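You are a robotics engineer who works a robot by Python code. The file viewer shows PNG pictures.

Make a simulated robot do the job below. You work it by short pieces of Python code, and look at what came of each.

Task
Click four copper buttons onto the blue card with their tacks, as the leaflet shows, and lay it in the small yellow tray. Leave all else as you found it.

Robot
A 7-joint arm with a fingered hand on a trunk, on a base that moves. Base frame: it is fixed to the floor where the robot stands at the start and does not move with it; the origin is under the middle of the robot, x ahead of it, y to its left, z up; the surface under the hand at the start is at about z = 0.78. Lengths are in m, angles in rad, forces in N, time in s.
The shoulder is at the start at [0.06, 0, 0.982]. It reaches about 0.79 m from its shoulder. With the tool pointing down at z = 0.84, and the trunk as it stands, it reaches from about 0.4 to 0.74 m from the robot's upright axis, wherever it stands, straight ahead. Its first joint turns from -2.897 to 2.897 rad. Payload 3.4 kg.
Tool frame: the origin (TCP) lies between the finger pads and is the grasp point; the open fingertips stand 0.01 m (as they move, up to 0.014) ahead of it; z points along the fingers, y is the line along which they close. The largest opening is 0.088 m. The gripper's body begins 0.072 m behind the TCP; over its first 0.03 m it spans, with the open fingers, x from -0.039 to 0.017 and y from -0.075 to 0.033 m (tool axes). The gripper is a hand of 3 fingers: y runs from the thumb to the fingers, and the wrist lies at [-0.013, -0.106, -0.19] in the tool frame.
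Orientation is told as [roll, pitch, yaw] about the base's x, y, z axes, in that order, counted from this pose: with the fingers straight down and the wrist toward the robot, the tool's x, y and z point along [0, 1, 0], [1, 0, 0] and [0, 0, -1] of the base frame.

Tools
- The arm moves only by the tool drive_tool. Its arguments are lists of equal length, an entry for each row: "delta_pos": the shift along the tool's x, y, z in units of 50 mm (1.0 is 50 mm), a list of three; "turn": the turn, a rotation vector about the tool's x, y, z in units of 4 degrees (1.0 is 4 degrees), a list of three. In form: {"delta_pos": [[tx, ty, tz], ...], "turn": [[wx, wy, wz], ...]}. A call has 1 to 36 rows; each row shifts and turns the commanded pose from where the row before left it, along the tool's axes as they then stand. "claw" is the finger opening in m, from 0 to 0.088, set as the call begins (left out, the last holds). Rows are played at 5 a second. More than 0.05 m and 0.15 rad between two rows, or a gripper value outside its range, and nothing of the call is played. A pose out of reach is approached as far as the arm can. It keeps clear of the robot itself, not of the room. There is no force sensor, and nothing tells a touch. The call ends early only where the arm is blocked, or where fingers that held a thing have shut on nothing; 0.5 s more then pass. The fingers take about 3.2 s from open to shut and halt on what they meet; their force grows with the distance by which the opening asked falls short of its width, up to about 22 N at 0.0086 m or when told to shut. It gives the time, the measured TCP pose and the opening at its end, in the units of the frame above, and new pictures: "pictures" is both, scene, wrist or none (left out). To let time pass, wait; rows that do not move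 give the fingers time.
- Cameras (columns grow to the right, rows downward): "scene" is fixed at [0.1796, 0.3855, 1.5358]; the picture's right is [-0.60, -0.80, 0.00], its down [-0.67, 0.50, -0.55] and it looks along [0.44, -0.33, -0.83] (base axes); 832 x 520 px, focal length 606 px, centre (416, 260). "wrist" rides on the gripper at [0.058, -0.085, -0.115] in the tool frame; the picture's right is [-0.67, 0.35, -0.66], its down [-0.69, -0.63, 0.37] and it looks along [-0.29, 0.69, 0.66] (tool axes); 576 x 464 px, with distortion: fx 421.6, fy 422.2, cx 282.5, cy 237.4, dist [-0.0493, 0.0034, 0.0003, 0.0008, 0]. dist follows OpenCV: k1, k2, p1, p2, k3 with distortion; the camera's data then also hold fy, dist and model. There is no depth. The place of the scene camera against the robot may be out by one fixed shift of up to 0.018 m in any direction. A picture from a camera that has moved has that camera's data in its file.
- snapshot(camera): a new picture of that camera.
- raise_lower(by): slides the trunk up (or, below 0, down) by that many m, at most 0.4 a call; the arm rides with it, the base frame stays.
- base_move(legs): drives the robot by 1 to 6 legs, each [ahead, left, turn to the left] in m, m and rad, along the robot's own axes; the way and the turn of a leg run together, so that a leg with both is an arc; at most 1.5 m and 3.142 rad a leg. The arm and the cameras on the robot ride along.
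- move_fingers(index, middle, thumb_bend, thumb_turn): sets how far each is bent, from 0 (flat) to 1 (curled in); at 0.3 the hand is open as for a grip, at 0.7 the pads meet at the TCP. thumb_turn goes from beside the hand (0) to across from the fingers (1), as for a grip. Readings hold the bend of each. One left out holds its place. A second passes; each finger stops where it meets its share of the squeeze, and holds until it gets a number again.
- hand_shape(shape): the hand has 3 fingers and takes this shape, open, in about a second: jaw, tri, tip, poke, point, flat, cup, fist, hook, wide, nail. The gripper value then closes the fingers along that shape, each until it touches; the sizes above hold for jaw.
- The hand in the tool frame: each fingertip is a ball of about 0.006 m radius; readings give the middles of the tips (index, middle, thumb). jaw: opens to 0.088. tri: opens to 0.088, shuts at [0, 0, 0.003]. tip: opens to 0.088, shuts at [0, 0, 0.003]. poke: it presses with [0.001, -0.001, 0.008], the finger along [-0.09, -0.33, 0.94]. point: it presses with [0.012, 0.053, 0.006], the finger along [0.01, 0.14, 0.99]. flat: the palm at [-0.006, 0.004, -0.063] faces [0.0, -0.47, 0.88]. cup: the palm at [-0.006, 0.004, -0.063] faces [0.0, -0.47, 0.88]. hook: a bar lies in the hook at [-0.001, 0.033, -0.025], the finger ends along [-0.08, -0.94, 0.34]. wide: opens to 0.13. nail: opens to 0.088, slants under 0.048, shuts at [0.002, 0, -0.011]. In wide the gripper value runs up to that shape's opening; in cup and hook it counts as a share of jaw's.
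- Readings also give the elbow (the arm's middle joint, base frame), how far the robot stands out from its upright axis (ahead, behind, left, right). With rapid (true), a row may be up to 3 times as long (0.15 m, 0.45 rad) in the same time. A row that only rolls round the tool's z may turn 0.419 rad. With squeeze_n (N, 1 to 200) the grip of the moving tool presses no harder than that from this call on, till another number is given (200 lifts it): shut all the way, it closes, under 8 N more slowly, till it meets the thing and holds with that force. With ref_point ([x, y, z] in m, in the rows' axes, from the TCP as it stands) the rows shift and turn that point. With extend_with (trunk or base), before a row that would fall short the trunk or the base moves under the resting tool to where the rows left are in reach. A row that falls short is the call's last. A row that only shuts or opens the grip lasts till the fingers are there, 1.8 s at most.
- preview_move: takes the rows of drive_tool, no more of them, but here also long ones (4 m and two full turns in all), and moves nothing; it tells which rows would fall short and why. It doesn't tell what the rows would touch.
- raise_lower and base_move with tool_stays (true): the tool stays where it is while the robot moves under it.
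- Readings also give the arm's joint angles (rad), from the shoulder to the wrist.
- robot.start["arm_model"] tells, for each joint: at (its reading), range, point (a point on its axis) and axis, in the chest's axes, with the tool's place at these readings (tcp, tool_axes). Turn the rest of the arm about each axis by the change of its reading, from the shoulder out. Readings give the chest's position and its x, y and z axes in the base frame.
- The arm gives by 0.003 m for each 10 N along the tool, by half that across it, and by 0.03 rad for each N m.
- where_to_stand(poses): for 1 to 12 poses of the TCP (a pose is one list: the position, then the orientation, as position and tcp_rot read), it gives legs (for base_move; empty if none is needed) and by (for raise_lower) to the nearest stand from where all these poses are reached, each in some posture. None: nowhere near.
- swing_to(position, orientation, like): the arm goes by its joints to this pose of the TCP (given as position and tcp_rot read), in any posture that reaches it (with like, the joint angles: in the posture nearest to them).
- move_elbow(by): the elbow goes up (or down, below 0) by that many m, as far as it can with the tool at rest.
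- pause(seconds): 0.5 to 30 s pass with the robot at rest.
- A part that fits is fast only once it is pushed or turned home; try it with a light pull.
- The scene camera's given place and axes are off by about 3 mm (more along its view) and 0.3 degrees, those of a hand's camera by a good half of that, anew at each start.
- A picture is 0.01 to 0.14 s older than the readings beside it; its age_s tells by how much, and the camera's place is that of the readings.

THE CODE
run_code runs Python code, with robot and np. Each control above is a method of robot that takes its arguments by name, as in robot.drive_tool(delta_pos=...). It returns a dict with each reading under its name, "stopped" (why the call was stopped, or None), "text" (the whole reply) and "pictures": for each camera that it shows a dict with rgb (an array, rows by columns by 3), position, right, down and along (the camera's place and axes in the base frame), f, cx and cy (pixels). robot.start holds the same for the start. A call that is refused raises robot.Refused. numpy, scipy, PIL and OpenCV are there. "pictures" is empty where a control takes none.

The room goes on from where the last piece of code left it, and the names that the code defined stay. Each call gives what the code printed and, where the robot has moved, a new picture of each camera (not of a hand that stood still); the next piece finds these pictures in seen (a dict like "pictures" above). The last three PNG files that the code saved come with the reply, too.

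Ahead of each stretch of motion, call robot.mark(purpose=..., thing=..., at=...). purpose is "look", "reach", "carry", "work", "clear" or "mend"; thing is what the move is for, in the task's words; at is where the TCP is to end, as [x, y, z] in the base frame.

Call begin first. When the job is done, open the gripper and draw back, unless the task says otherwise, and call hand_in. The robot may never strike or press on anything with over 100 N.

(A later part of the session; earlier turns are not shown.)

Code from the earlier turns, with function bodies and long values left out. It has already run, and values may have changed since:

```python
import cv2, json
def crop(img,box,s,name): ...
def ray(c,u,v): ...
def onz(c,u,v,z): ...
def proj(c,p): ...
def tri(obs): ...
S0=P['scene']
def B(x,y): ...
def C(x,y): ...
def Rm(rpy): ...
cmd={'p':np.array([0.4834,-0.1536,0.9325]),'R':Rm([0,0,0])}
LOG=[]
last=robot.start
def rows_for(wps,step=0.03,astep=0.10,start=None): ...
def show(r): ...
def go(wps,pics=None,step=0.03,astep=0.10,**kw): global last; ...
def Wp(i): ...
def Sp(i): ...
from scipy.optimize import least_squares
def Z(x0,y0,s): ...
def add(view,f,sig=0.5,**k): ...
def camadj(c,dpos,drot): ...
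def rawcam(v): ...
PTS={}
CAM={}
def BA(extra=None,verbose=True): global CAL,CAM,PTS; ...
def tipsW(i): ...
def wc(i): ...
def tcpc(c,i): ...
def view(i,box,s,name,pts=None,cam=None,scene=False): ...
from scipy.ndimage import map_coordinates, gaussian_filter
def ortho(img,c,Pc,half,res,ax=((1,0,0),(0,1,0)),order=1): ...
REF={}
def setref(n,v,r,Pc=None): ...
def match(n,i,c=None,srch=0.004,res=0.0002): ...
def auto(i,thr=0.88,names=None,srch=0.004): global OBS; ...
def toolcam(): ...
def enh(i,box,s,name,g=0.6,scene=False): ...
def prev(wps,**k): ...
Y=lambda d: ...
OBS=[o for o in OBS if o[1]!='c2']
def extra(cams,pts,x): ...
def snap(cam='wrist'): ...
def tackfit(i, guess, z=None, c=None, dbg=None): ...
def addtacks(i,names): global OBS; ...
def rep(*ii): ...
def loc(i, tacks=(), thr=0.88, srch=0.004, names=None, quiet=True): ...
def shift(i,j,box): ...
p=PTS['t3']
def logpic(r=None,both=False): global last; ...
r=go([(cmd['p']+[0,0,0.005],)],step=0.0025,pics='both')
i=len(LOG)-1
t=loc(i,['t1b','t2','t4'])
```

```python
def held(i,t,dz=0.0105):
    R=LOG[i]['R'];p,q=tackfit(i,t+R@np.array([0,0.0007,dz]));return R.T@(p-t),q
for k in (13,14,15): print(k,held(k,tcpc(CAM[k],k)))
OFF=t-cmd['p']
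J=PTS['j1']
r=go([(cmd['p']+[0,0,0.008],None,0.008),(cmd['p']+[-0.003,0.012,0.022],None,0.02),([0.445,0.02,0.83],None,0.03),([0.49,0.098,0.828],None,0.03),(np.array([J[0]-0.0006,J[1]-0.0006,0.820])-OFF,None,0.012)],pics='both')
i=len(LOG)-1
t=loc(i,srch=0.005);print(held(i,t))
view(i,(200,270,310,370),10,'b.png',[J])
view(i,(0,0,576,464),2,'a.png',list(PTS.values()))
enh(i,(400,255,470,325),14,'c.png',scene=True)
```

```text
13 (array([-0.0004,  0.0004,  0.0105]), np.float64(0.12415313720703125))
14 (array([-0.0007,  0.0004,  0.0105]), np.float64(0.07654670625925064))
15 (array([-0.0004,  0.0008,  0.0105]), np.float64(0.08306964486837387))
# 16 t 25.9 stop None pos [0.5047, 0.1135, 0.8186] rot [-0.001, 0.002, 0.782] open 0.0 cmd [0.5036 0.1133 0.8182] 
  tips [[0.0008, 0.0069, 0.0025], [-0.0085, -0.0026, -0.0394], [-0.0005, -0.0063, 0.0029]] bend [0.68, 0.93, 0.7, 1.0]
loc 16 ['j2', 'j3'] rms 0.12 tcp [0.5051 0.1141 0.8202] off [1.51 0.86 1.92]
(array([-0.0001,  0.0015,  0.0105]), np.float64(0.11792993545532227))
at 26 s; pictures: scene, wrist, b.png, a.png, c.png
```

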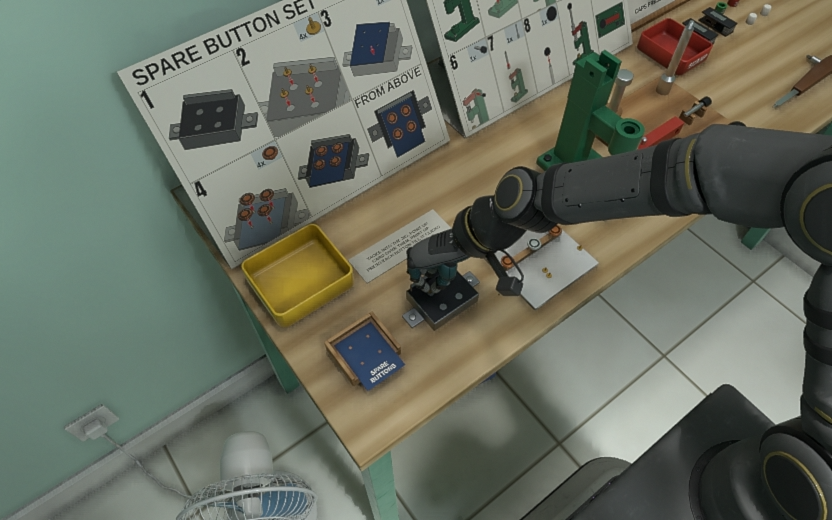

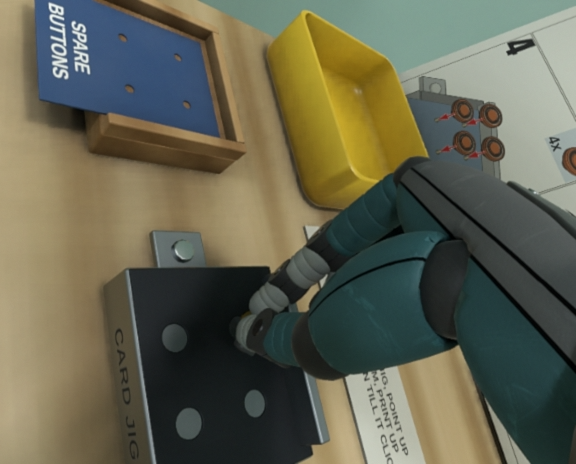

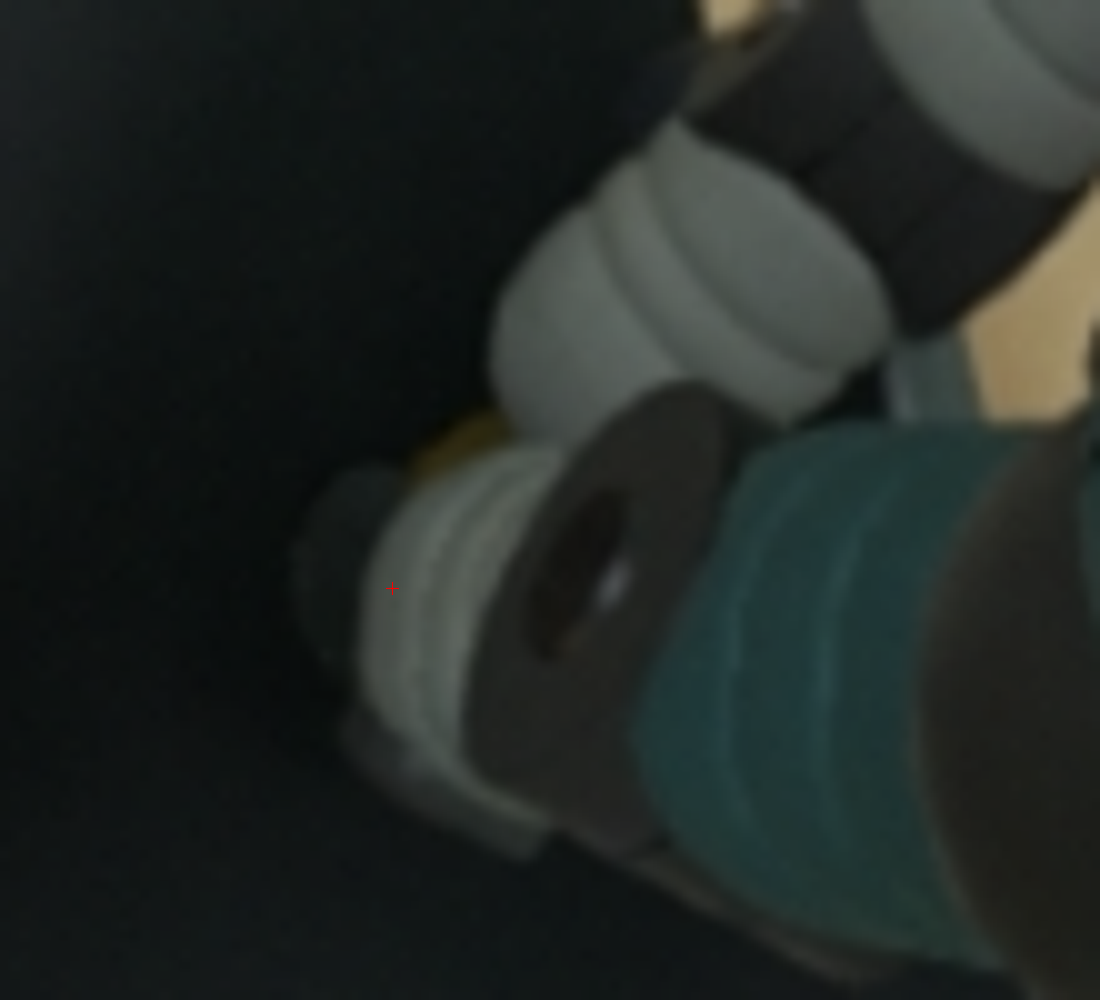

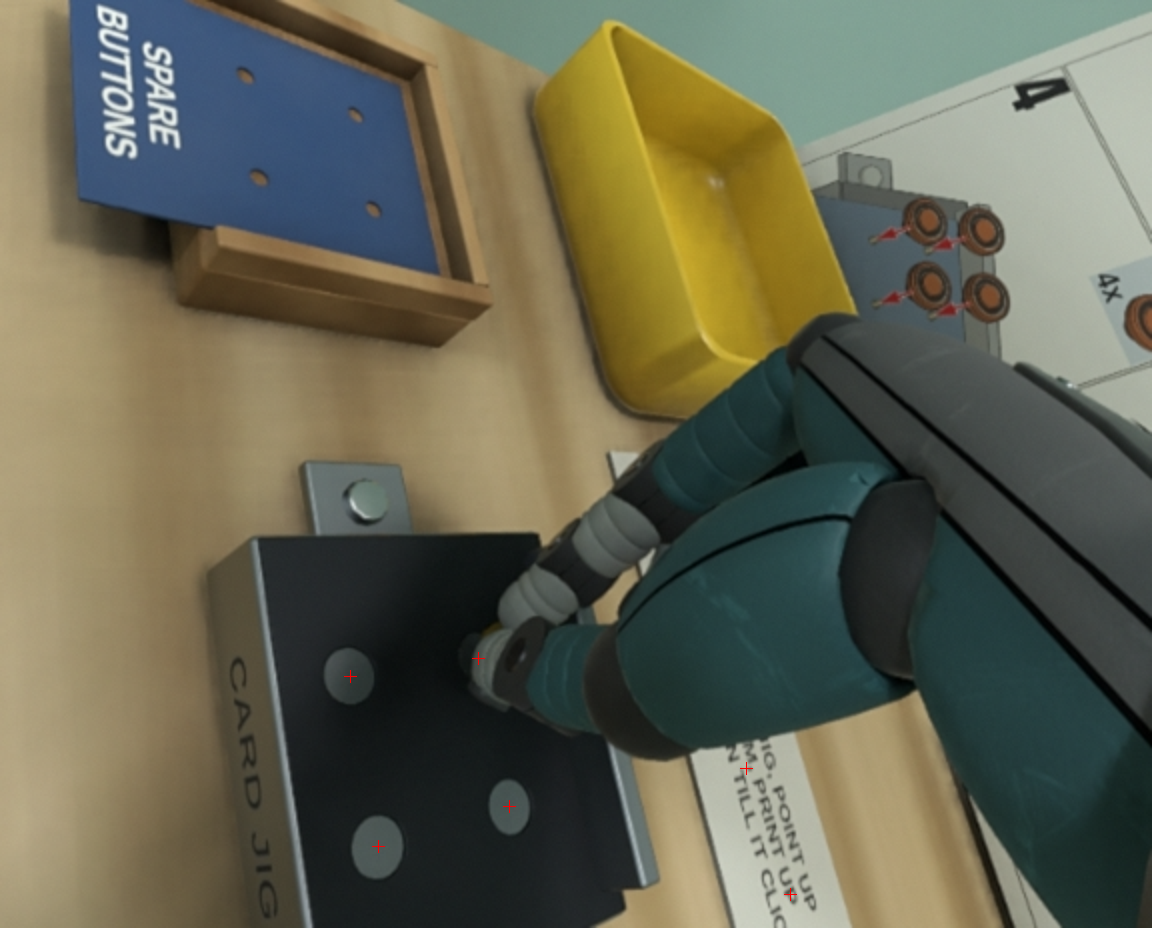

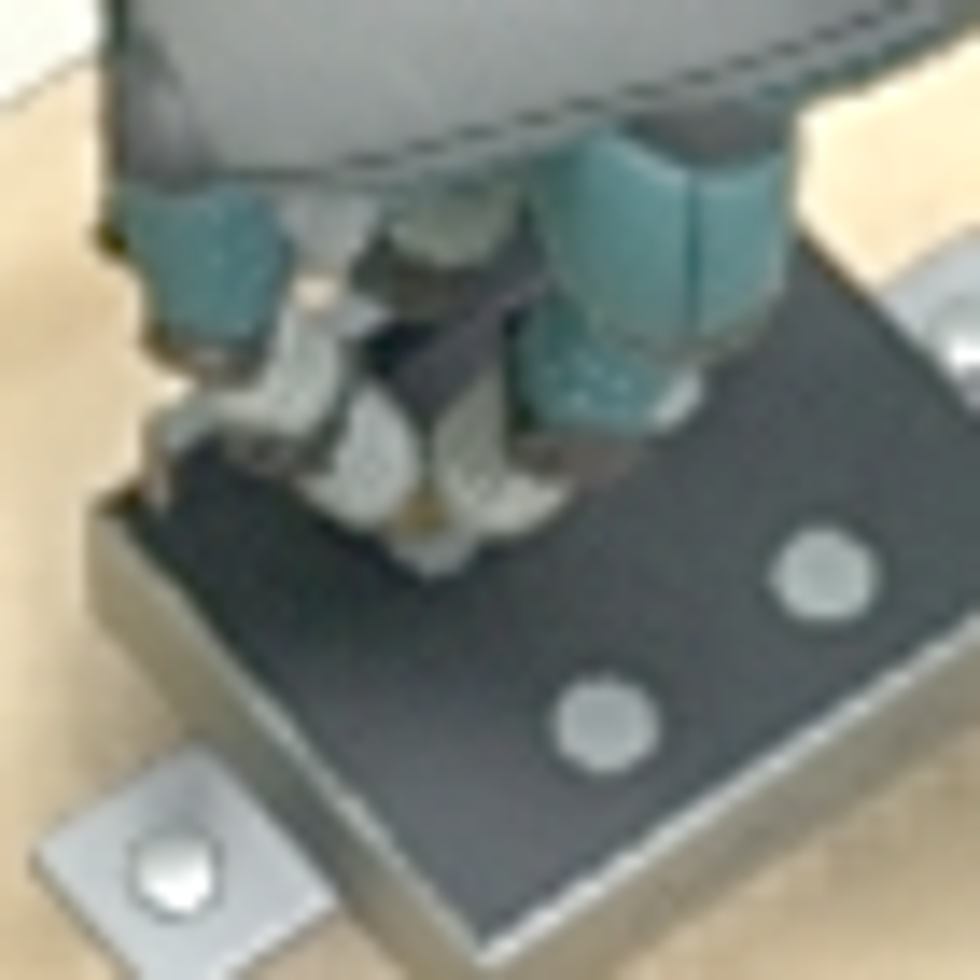

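```python
from scipy.optimize import minimize
def circfit(i,guess,R,feat='lum',c=None,srch=0.003,freeR=True,img=None,w=0.0004,arc=None):
    c=c or wc(i); res=0.0001; z=guess[2]
    I=ortho(Wp(i)['rgb'] if img is None else img,c,guess,R+srch+0.002,res)
    I=np.where(np.isnan(I),np.nanmedian(I) if not np.isnan(I).all() else 0,I)
    F={'lum':lambda:np.log(np.maximum(I.mean(2),0)+8),'dark':lambda:-np.log(np.maximum(I.mean(2),0)+8),'yel':lambda:((I[...,0]+I[...,1])/2-I[...,2])/(I.mean(2)+10),'red':lambda:(I[...,0]-I[...,2])/(I.mean(2)+10),'lin':lambda:I.mean(2)/100,'R':lambda:I[...,0]/100}[feat]()
    F=cv2.GaussianBlur(F.astype(np.float32),(0,0),1.5)
    n=F.shape[0]//2; th=np.linspace(0,2*np.pi,72,endpoint=False) if arc is None else np.radians(np.linspace(*arc,60))
    def score(q):
        Rr=q[2] if len(q)>2 else R/res
        f=lambda R_:map_coordinates(F,[q[0]-R_*np.cos(th),q[1]-R_*np.sin(th)],order=1,mode='nearest')
        return -np.mean(f(Rr-w/res)-f(Rr+w/res))
    k=int(srch/res)
    g=min((score((a,b)),a,b) for a in range(n-k,n+k+1,3) for b in range(n-k,n+k+1,3))
    x0=np.array(list(g[1:])+([R/res] if freeR else []),float)
    s=minimize(score,x0,method='Nelder-Mead',options=dict(initial_simplex=np.vstack([x0,x0+2*np.eye(len(x0))])))
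    return np.array([guess[0]-(s.x[0]-n)*res,guess[1]-(s.x[1]-n)*res,z]),(s.x[2]*res if freeR else R),-s.fun
def setobs(v,n,p,sig=0.3,c=None):
    global OBS
    OBS=[o for o in OBS if not(o[0]==v and o[1]==n)]; OBS.append((v,n,*proj(c or (CAM['S'] if v=='S' else wc(v)),p),sig))
for v,ns in {1:'123',2:'234',3:'23',5:'23',6:'1234',7:'123',9:'123',16:'234'}.items():
    for k in ns:
        n='j'+k;p,Rr,q=circfit(v,PTS[n],0.0047,'lin');print(v,n,np.round((p-PTS[n])[:2]*1000,2),round(Rr*2000,2),round(q,2));setobs(v,n,p,0.2)
for k in '1234':
    n='j'+k;p,Rr,q=circfit(0,PTS[n],0.0047,'lin',c=CAM['S'],img=S0['rgb'],w=0.001);print('S',n,np.round((p-PTS[n])[:2]*1000,2),round(Rr*2000,2));setobs('S',n,p,0.2)
D=Z(0,0,2)
add(16,D,0.5,h1=(355.5,114),h2=(374,209),h3=(260,177.5),h4=(246,74.5),k3=(79,198),scr2=(368,499))
add('S',C,0.35,h1=(242,886),h2=(346,818),h3=(418,909),h4=(314,979),k3=(570,988),scr2=(616,702))
_extra=extra
def extra(cams,pts,x):
    r=_extra(cams,pts,x)
    for a in('h2','h3','h4','k3'): r.append((pts['h1'][2]-pts[a][2])/0.0002)
    for g in 'jh':
        for a,b in('12','23','34','41'): r.append((np.linalg.norm(pts[g+a]-pts[g+b])-0.028)/0.0001)
    return r
keep=dict(CAM);BA(extra)
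for k in keep: CAM.setdefault(k,keep[k])
rep(9,16)
enh(16,(150,310,280,450),8,'a.png')
```

```text
1 j1 [ 0.03 -0.14] 9.48 0.5
1 j2 [ 0.09 -0.14] 9.44 0.53
1 j3 [-0.02 -0.13] 9.46 0.64
2 j2 [ 0.11 -0.16] 9.33 0.44
2 j3 [ 0.09 -0.12] 9.37 0.56
2 j4 [ 0.06 -0.24] 9.32 0.53
3 j2 [ 0.02 -0.08] 9.27 0.4
3 j3 [-0.11 -0.04] 9.32 0.52
5 j2 [ 0.06 -0.12] 9.31 0.44
5 j3 [ 0.   -0.09] 9.34 0.54
6 j1 [ 0.06 -0.06] 9.32 0.43
6 j2 [ 0.11 -0.08] 9.39 0.45
6 j3 [ 0.02 -0.02] 9.39 0.54
6 j4 [ 0.01 -0.09] 9.37 0.52
7 j1 [0.11 0.02] 9.33 0.24
7 j2 [ 0.07 -0.07] 9.22 0.26
7 j3 [ 0.07 -0.02] 9.33 0.31
9 j1 [ 0.55 -0.99] 7.61 0.24
9 j2 [ 0.12 -0.23] 9.28 0.25
9 j3 [-0.03 -0.12] 9.23 0.3
16 j2 [ 0.15 -0.12] 9.52 0.46
16 j3 [-0.06 -0.08] 9.52 0.51
16 j4 [-0.05  0.  ] 9.52 0.34
S j1 [-0.09  0.09] 9.9
S j2 [ 0.   -0.07] 9.92
S j3 [-0.    0.04] 9.81
S j4 [-0.34 -0.04] 9.95
cal [-0.008   0.0021 -0.0022  0.0025 -0.0008 -0.0014  0.0008 -0.0002 -0.0006 -0.0024  0.0036  0.0013] 
sd [0.0025 0.0024 0.0024 0.003  0.003  0.0022 0.0004 0.0004 0.0006 0.0014 0.0014 0.0018] cost 67.7 365
b1 [ 0.5298 -0.0089  0.8083] [0.476  0.3828 0.6269] []
b2 [ 0.5165 -0.0514  0.7983] [0.6376 0.4619 1.0856] []
b3 [ 0.4791 -0.0055  0.8083] [0.4106 0.3511 0.6149] []
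b4 [ 0.4787 -0.0992  0.8082] [0.5072 0.4597 0.6556] []
c1 [0.5472 0.0069 0.7892] [0.8957 0.481  0.944 ] []
c4 [ 0.5481 -0.1205  0.7892] [0.7169 0.5663 0.9549] []
h1 [0.5049 0.2492 0.799 ] [0.6743 0.5715 0.8551] []
h2 [0.5051 0.2212 0.799 ] [0.6472 0.5684 0.862 ] []
h3 [0.4771 0.2211 0.799 ] [0.6434 0.5773 0.8691] []
h4 [0.477  0.2491 0.7991] [0.6712 0.581  0.8683] []
j1 [0.5055 0.1139 0.8039] [0.4826 0.3853 0.6718] [(9, np.float64(1.1))]
j2 [0.5053 0.0859 0.8039] [0.4676 0.3746 0.6656] []
j3 [0.4773 0.0858 0.8039] [0.4586 0.3625 0.6694] []
j4 [0.4774 0.1138 0.8038] [0.4776 0.376  0.6777] []
k3 [0.4412 0.2051 0.7989] [0.5899 0.5471 0.867 ] []
l1 [0.6337 0.0102 0.7834] [0.6369 0.5081 0.7177] [(9, np.float64(1.4))]
l2 [0.5827 0.0104 0.7833] [0.6446 0.4518 0.7369] []
s1 [ 0.5289 -0.0994  0.8076] [0.7737 0.5162 1.2642] []
scr [0.4981 0.0481 0.7871] [0.5127 0.3725 0.6984] []
scr2 [0.4966 0.1521 0.7888] [0.7244 0.5109 1.0784] []
t1 [ 0.4386 -0.0154  0.7896] [0.4084 0.3535 0.6143] []
t1b [ 0.4416 -0.0478  0.7896] [0.4111 0.3582 0.6188] []
t2 [ 0.4315 -0.046   0.7896] [0.4    0.3546 0.6104] [(2, np.float64(1.4))]
t3 [ 0.4455 -0.0769  0.7895] [0.42   0.3629 0.6145] [(2, np.float64(1.7))]
t4 [ 0.4391 -0.1166  0.7896] [0.4579 0.3861 0.6372] []
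x1 [0.6091 0.0407 0.7836] [0.6171 0.4766 0.717 ] []
x2 [0.6052 0.0755 0.7835] [0.6356 0.495  0.7268] []
0 [ 0.4759  0.4202  0.0666  0.5528 -0.7862 -0.3232]
1 [ 0.2515 -0.1672  0.2935 -0.5035  0.2383 -0.3675]
2 [-0.3663  0.2989  0.0101 -0.152  -0.3084  0.2483]
3 [ 0.4453 -0.1348  0.3549  0.3194  0.2245 -0.0117]
5 [-0.7232  0.2557  0.0817  0.179  -0.4514 -0.2162]
6 [ 0.2825 -0.5957 -0.2191 -0.3387 -0.2735 -0.429 ]
7 [-0.0707  0.4562 -0.467  -0.4812  0.3321  0.0359]
9 [-0.4298 -0.6607  0.2956 -0.0174  0.2776  1.2797]
16 [ 0.0226 -0.0103 -0.4901 -0.0438  0.3454 -0.1783]
9 tcp [ 0.4458 -0.0772  0.814 ] read [0.4456, -0.0781, 0.8135] off [0.5497 1.2216 2.5118]
16 tcp [0.5052 0.114  0.8201] read [0.5047, 0.1135, 0.8186] off [1.6395 0.7402 1.8647]
at 26 s; pictures: a.png
```

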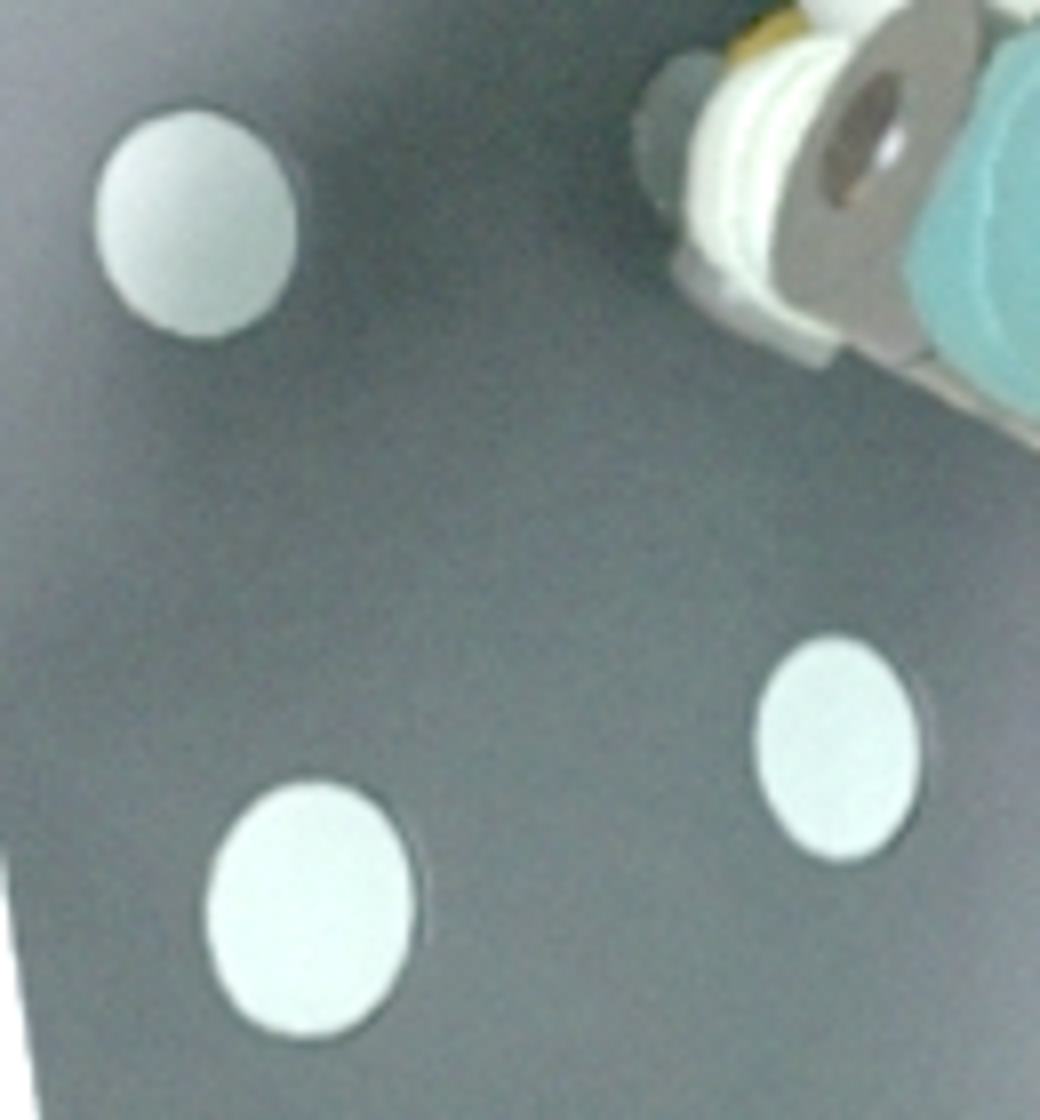

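```python
OBS=[o for o in OBS if (o[0],o[1]) not in ((9,'j1'),(9,'l1'),(2,'t2'),(2,'t3'))]
TC=toolcam()
for n in('h1','h2','h3','h4'): setref(n,16,0.005)
setref('scr2',16,0.006)
def loc(i,tacks=(),seats=(),thr=0.88,srch=0.004,names=None):
    CAM.pop(i,None); c0=wc(i); ob=[]
    for n in (REF if names is None else names):
        if n not in PTS or n not in REF or n in seats: continue
        m=match(n,i,c0,srch=srch)
        if m and m[1]>thr: ob.append((n,m[0],0.35))
    for n in tacks:
        p,q=tackfit(i,PTS[n],c=c0)
        if q>0.2: ob.append((n,proj(c0,p),0.25))
    for n in seats:
        p,Rr,q=circfit(i,PTS[n],0.0047,'lin',c=c0)
        if abs(Rr-0.0047)<0.0002: ob.append((n,proj(c0,p),0.15))
    Pn=np.array([PTS[o[0]] for o in ob]).reshape(-1,3);U=np.array([o[1] for o in ob]).reshape(-1,2);Sg=np.array([o[2] for o in ob]).reshape(-1,1)
    f=lambda e:np.concatenate([((proj(camadj(c0,e[:3],e[3:]),Pn)-U)/Sg).ravel(),e[:3]/0.0006,e[3:]/0.001])
    s=least_squares(f,np.zeros(6),x_scale=0.001,loss='soft_l1',f_scale=1.5)
    CAM[i]=camadj(c0,s.x[:3],s.x[3:]); t=tcpc(CAM[i],i)
    print('loc',i,[o[0] for o in ob],'rms/sig',np.round(np.sqrt(np.mean(s.fun[:-6]**2)),2) if ob else None,'tcp',t,'off',np.round((t-LOG[i]['p'])*1000,2))
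    return t
t=tcpc(CAM[16],16);h,q=held(16,t);print(h,held(15,loc(15,['t1b','t2','t4'])))
h=np.array([h[0]-0.0001,h[1]-0.0002,0])
tgt=PTS['j1']-cmd['R']@h;tgt[2]=0.8153
d=tgt-t;print(d)
r=go([(cmd['p']+[d[0],d[1],d[2]/2],),(cmd['p']+d,None,0.0015)],pics='both')
i=len(LOG)-1
t=loc(i,seats=['j2','j3','j4']);h,q=held(i,t);print(h,q,'head-seat',(t+cmd['R']@h-PTS['j1'])*1000)
def ring(p,R,n=16): return [np.array(p)+[R*np.cos(a),R*np.sin(a),0] for a in np.linspace(0,2*np.pi,n,endpoint=False)]
view(i,(220,295,280,350),18,'b.png',ring(PTS['j1']+[0,0,0.0005],0.005))
enh(i,(220,295,280,350),18,'a.png')
enh(i,(405,265,460,320),16,'c.png',scene=True)
```

```text
loc 15 ['j2', 'b3', 'x1', 'x2', 't1b', 't2', 't4'] rms/sig 0.52 tcp [ 0.4451 -0.0775  0.8048] off [1.23 0.24 1.89]
[-0.0001  0.0015  0.0105] (array([-0.0004,  0.0009,  0.0105]), np.float64(0.08306557685136795))
[-0.0008 -0.0008 -0.0048]
# 17 t 27.5 stop None pos [0.5043, 0.1106, 0.8137] rot [-0.002, 0.0, 0.78] open 0.0 cmd [0.5028 0.1124 0.8134] 
  tips [[0.0008, 0.0069, 0.0025], [-0.0085, -0.0026, -0.0394], [-0.0005, -0.0063, 0.0029]] bend [0.68, 0.93, 0.7, 1.0]
loc 17 ['h2', 'h3', 'h4', 'scr2', 'j2', 'j3', 'j4'] rms/sig 0.48 tcp [0.5048 0.1121 0.8152] off [ 2.05 -0.34  1.8 ]
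[-0.0001  0.0027  0.0105] 0.0778842642903328 head-seat [ 1.3199 -0.0195  0.866 ]
at 28 s; pictures: scene, wrist, b.png, a.png, c.png
```

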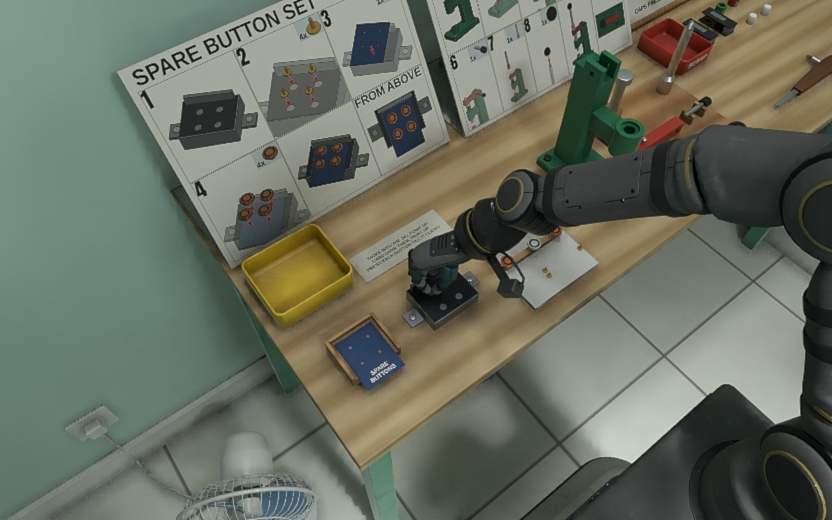

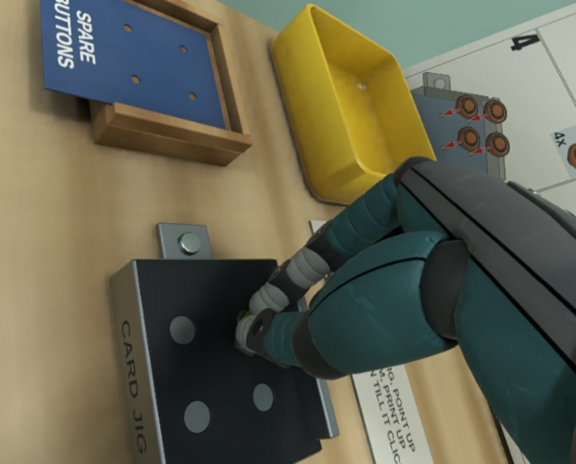

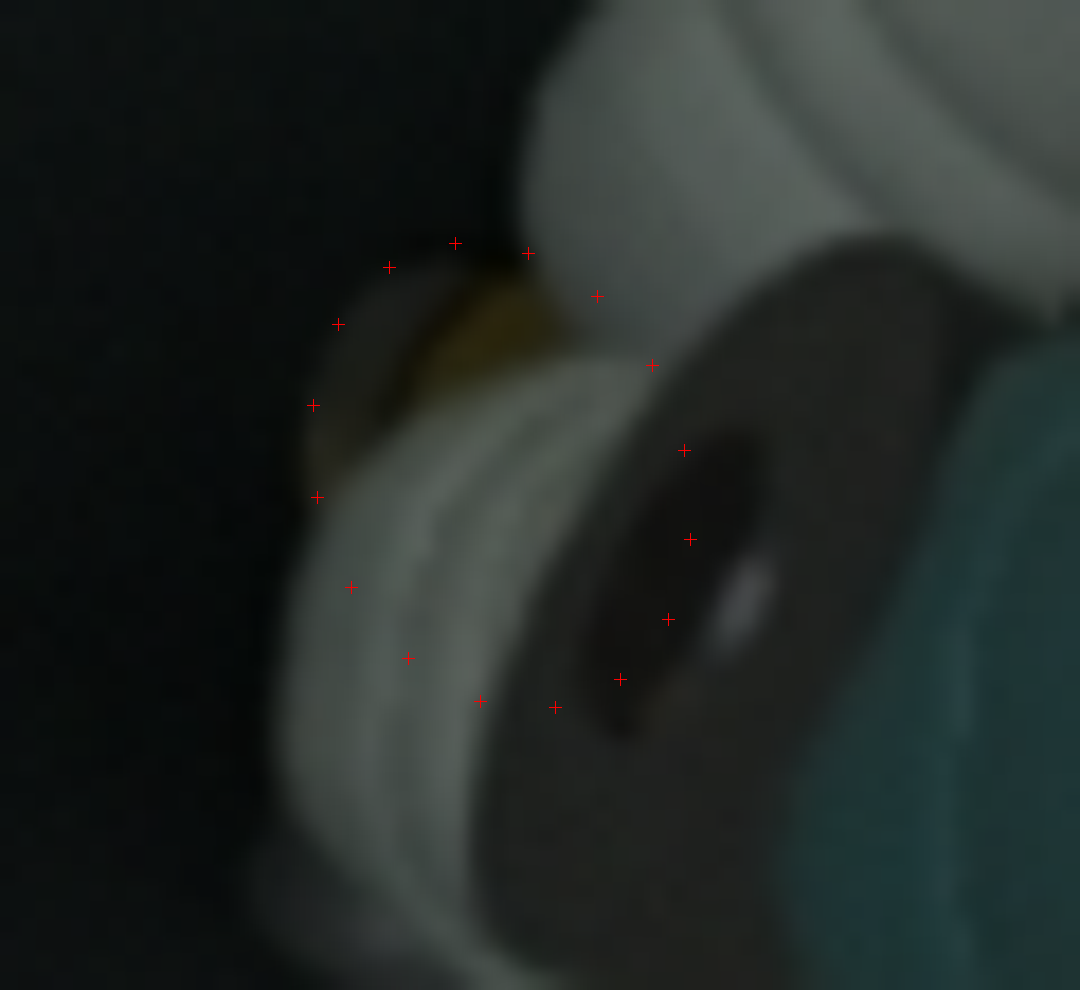

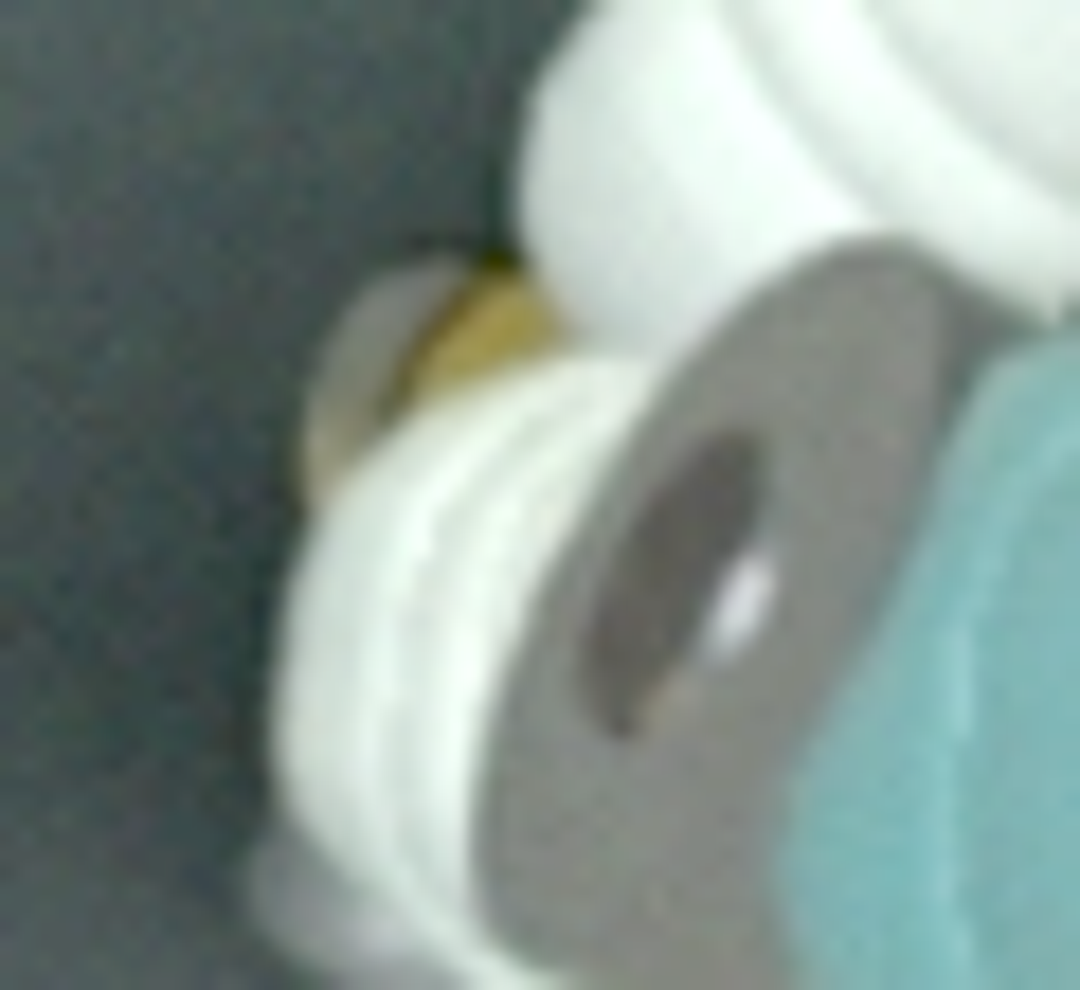

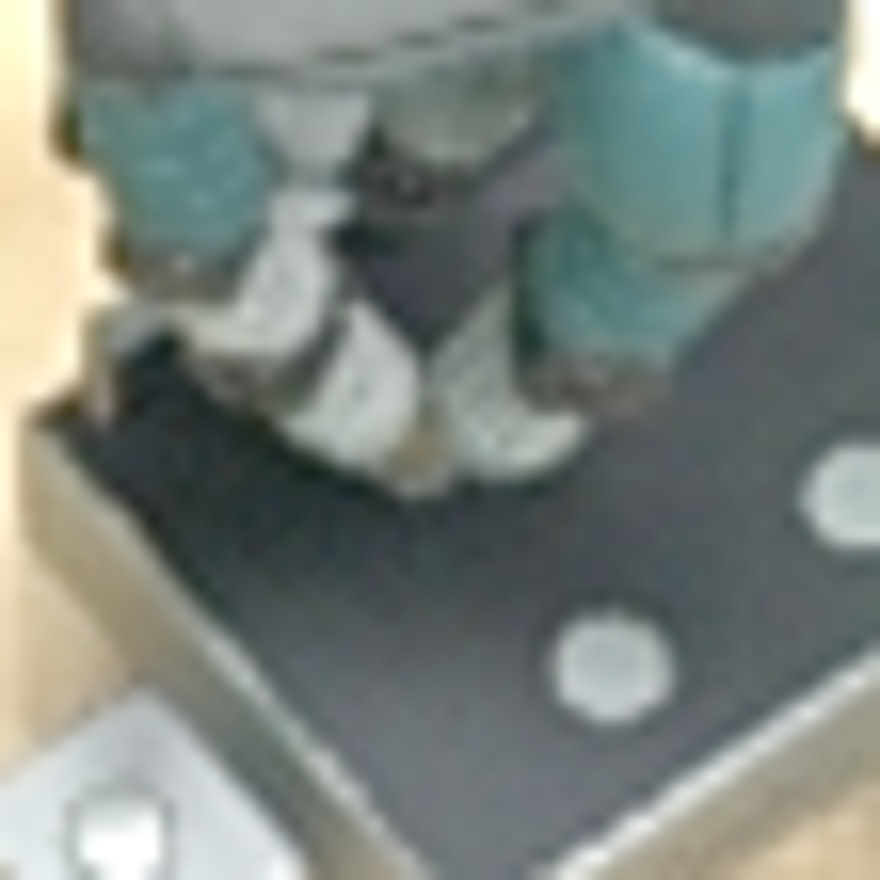

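```python
r=go([(cmd['p']+[-0.0006,0.0008,0],)],pics='both')
i=len(LOG)-1
t=loc(i,seats=['j2','j3','j4']);h,q=held(i,t);print(h,q,'head-seat',(t+cmd['R']@h-PTS['j1'])*1000)
enh(i,(220,295,280,350),18,'a.png')
```

```text
# 18 t 28.2 stop None pos [0.5032, 0.1122, 0.8132] rot [-0.002, 0.0, 0.78] open 0.0 cmd [0.5022 0.1132 0.8134] 
  tips [[0.0008, 0.0069, 0.0025], [-0.0085, -0.0026, -0.0394], [-0.0005, -0.0063, 0.0029]] bend [0.68, 0.93, 0.7, 1.0]
loc 18 ['h1', 'h3', 'h4', 'scr2', 'j2', 'j3', 'j4'] rms/sig 0.47 tcp [0.5033 0.1126 0.8152] off [ 1.14 -0.6   1.79]
[-0.0004  0.0015  0.0105] 0.06829240918159485 head-seat [-0.8085 -0.534   0.8542]
at 29 s; pictures: scene, wrist, a.png
```

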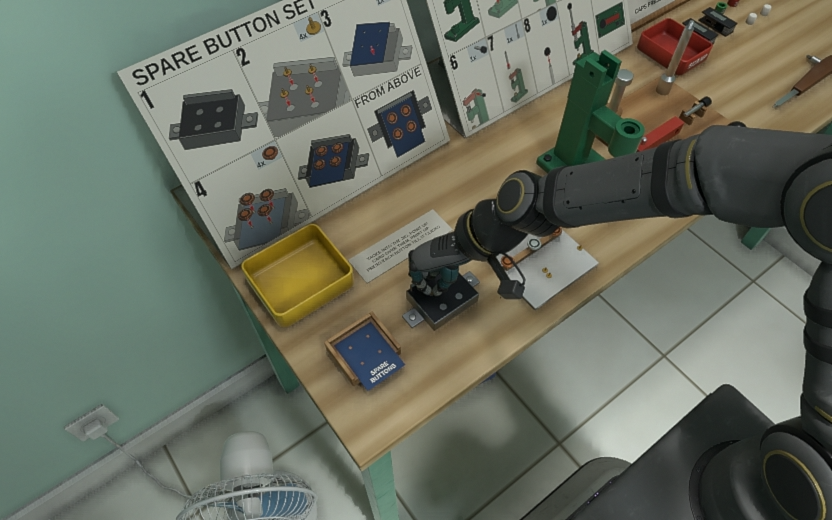

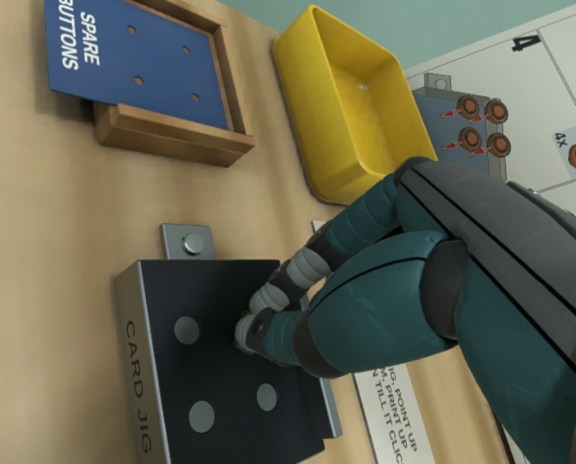

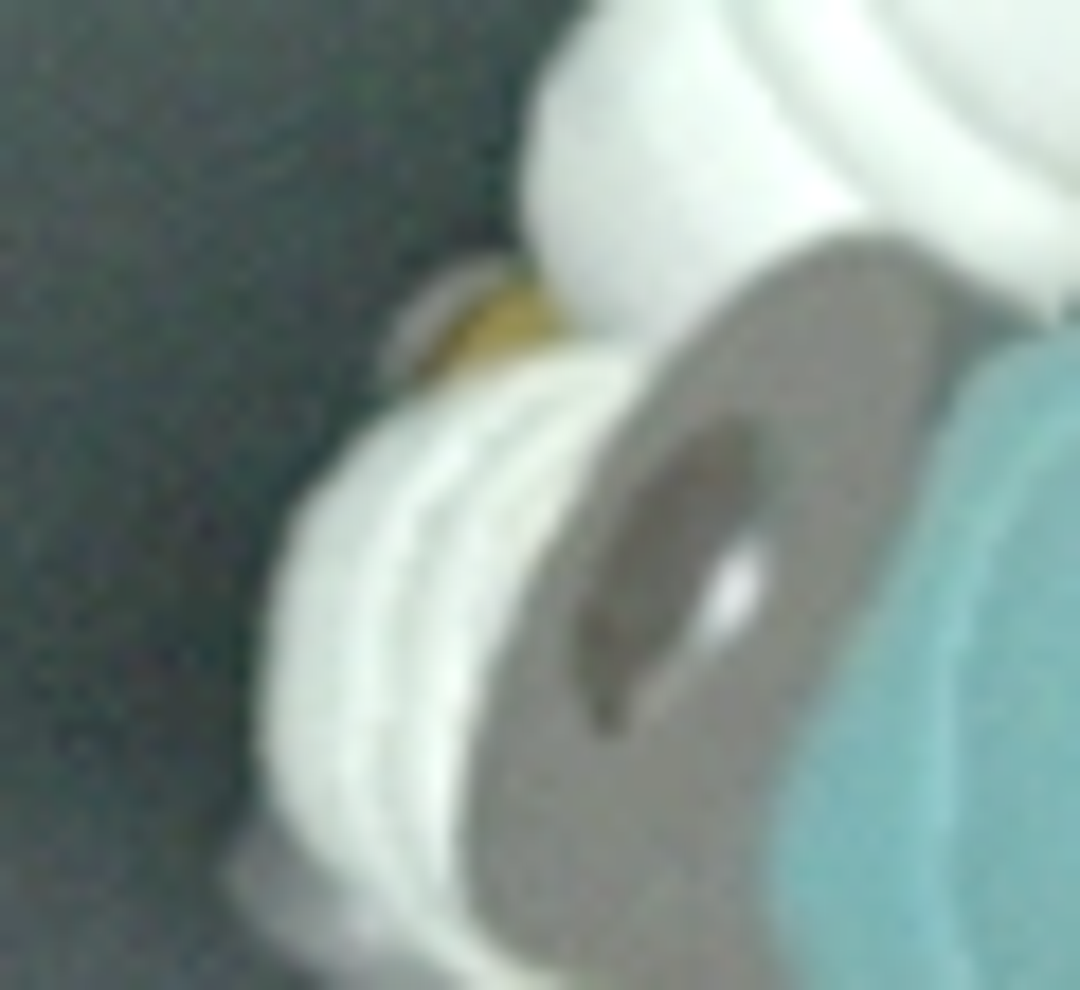

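```python
robot.mark(purpose='clear',thing='tack',at=[0.5035,0.1126,0.835])
r=go([(cmd['p'],)],claw=0.010,pics='both')
i=len(LOG)-1
t=loc(i,seats=['j2','j3','j4']);p,q=tackfit(i,PTS['j1']+[0,0,0.0003]);print(q,'head-seat',(p-PTS['j1'])*1000)
enh(i,(220,295,280,350),18,'a.png')
view(i,(220,295,280,350),18,'b.png',ring(PTS['j1']+[0,0,0.0005],0.005)+[PTS['j1']+[0,0,0.0003],PTS['j1']+[0,0,0.0083]])
enh(i,(405,265,460,320),16,'c.png',scene=True)
```

```text
# 19 t 29.4 stop None pos [0.5031, 0.1122, 0.8131] rot [-0.002, 0.0, 0.78] open 0.0092 cmd [0.5022 0.1132 0.8134] 
  tips [[-0.0002, 0.0112, 0.003], [-0.0085, -0.0026, -0.0394], [0.0001, -0.0123, 0.0035]] bend [0.64, 0.92, 0.67, 1.0]
loc 19 ['h1', 'h2', 'h3', 'h4', 'scr2', 'j2', 'j3', 'j4'] rms/sig 0.66 tcp [0.5032 0.1126 0.8151] off [ 1.04 -0.64  1.69]
0.2542569935321808 head-seat [-0.6473  0.1     0.3   ]
at 29 s; pictures: scene, wrist, a.png, b.png, c.png
```

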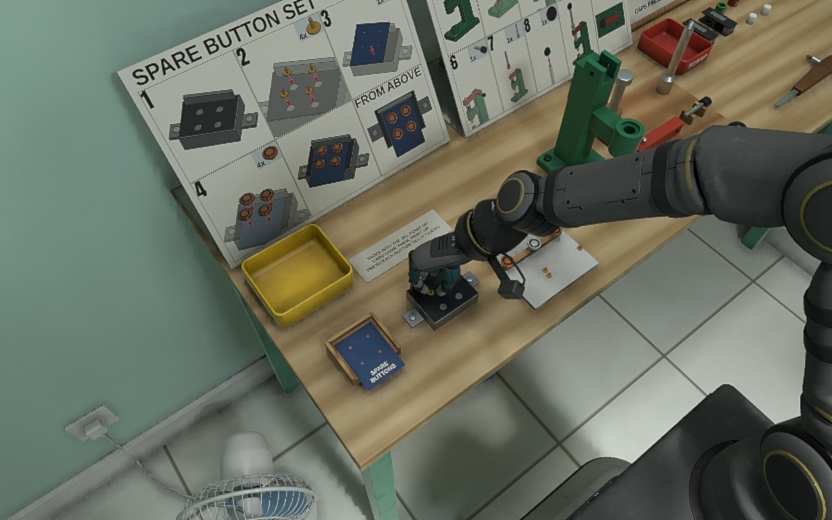

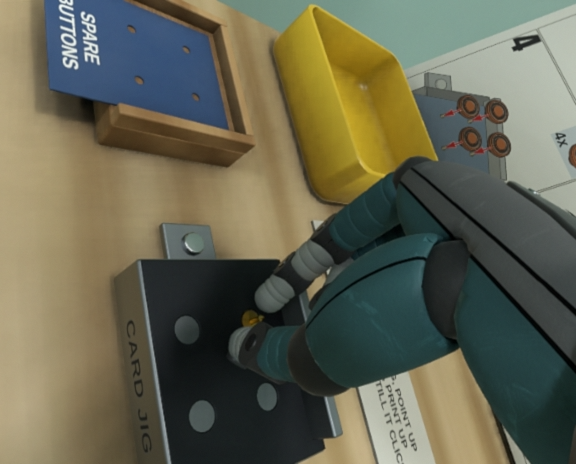

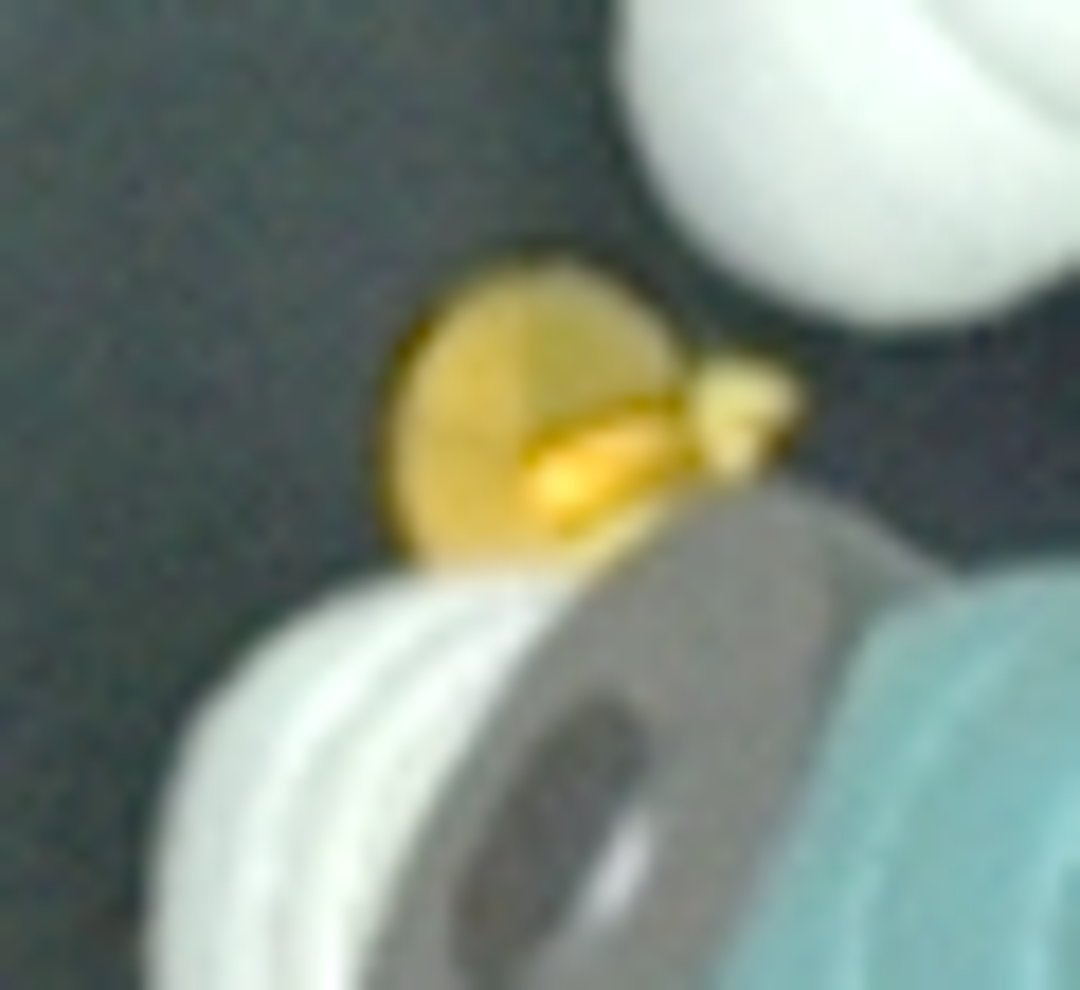

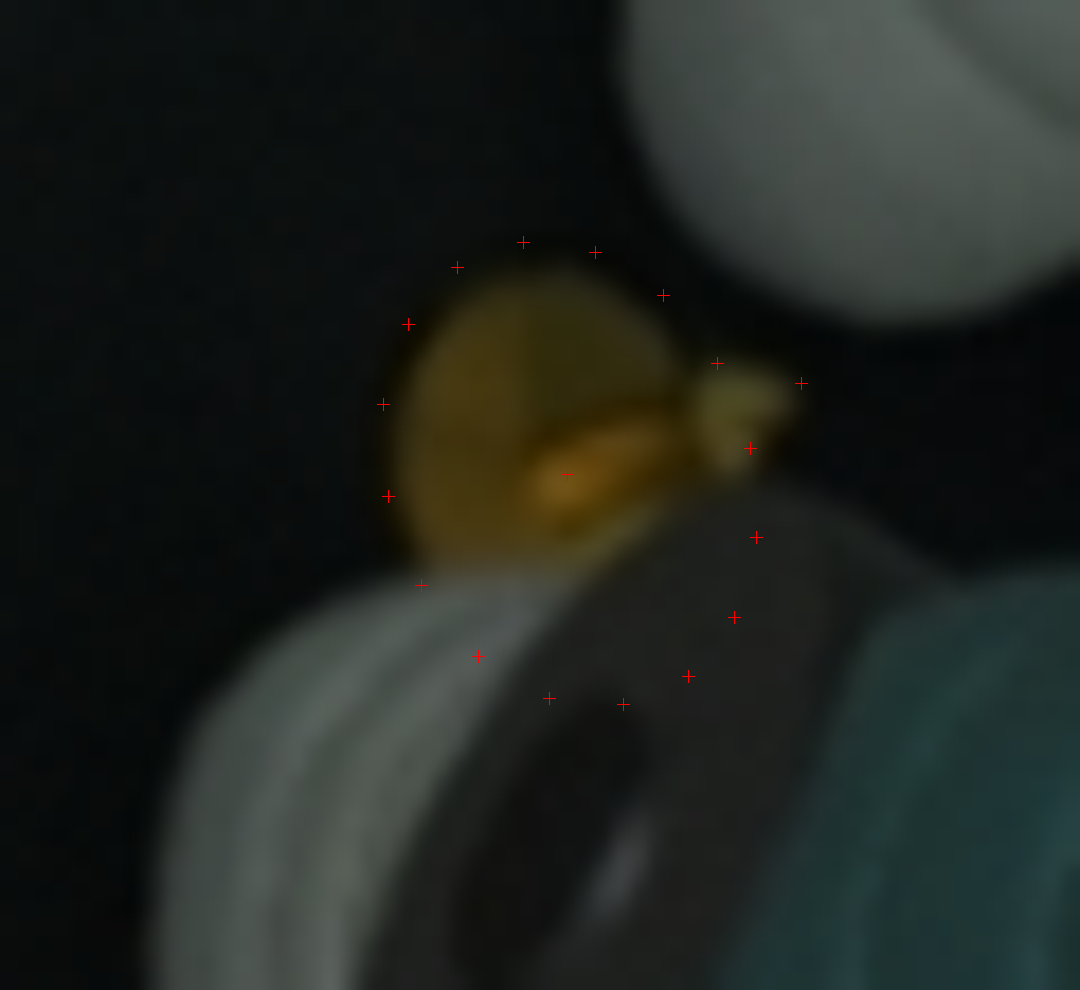

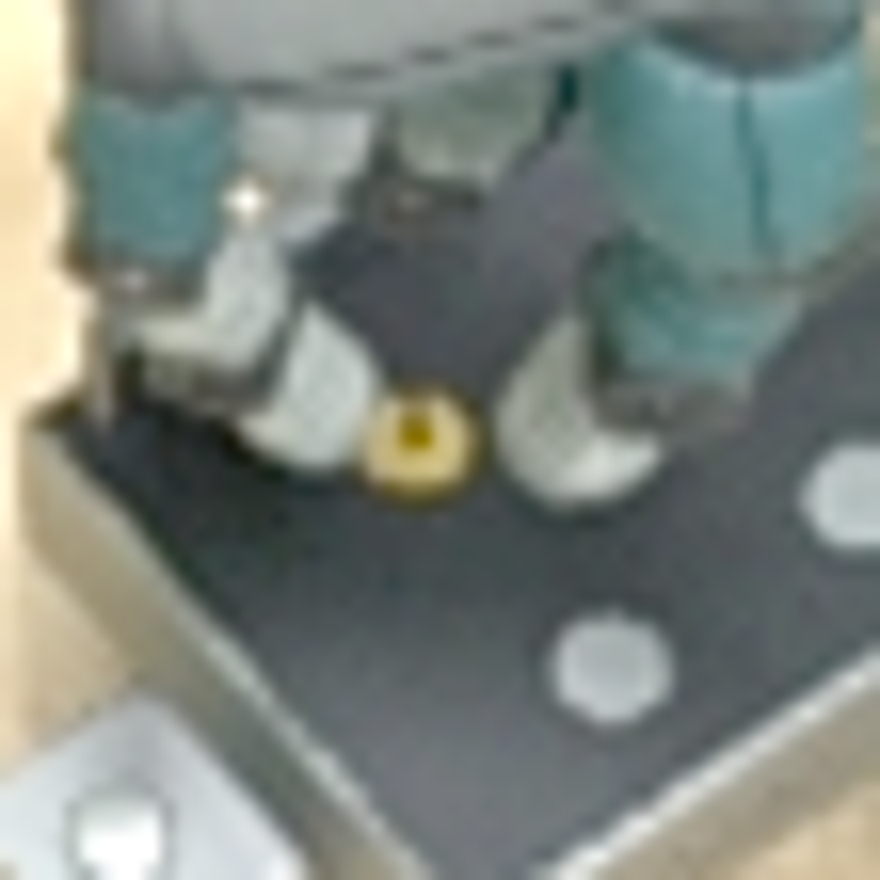

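```python
REF.pop('j1')
OFF=np.array([0.0008,0.0008,0.0019])
def over(P,z,yaw,h=(-0.0002,0.0004)):
    q=np.array(P)-Rm(Y(yaw))@np.array([h[0],h[1],0]);q[2]=z;return q
T=over(PTS['t2'],0.800,65)
robot.mark(purpose='reach',thing='second tack',at=T.tolist())
r=go([(cmd['p']+[0,0,0.014],None,0.007),(cmd['p']+[-0.012,-0.015,0.022],),([0.44,-0.025,0.828],Y(62),0.035),(T+[0,0,0.012]-OFF,Y(65),0.015)],pics='wrist')
i=len(LOG)-1
t=loc(i,['t1b','t2','t4'])
view(i,(0,0,576,464),2,'a.png',list(PTS.values()))
```

```text
# 20 t 31.8 stop None pos [0.4309, -0.0481, 0.8101] rot [0.003, -0.003, 1.131] open 0.0097 cmd [ 0.4303 -0.0471  0.8101] 
  tips [[0.0004, 0.0115, 0.0021], [-0.0085, -0.0026, -0.0394], [0.0001, -0.0123, 0.0035]] bend [0.65, 0.92, 0.67, 1.0]
loc 20 ['j2', 'j3', 't2'] rms/sig 0.48 tcp [ 0.4309 -0.0466  0.8116] off [0.52 0.48 1.53]
at 32 s; pictures: scene, wrist, a.png
```

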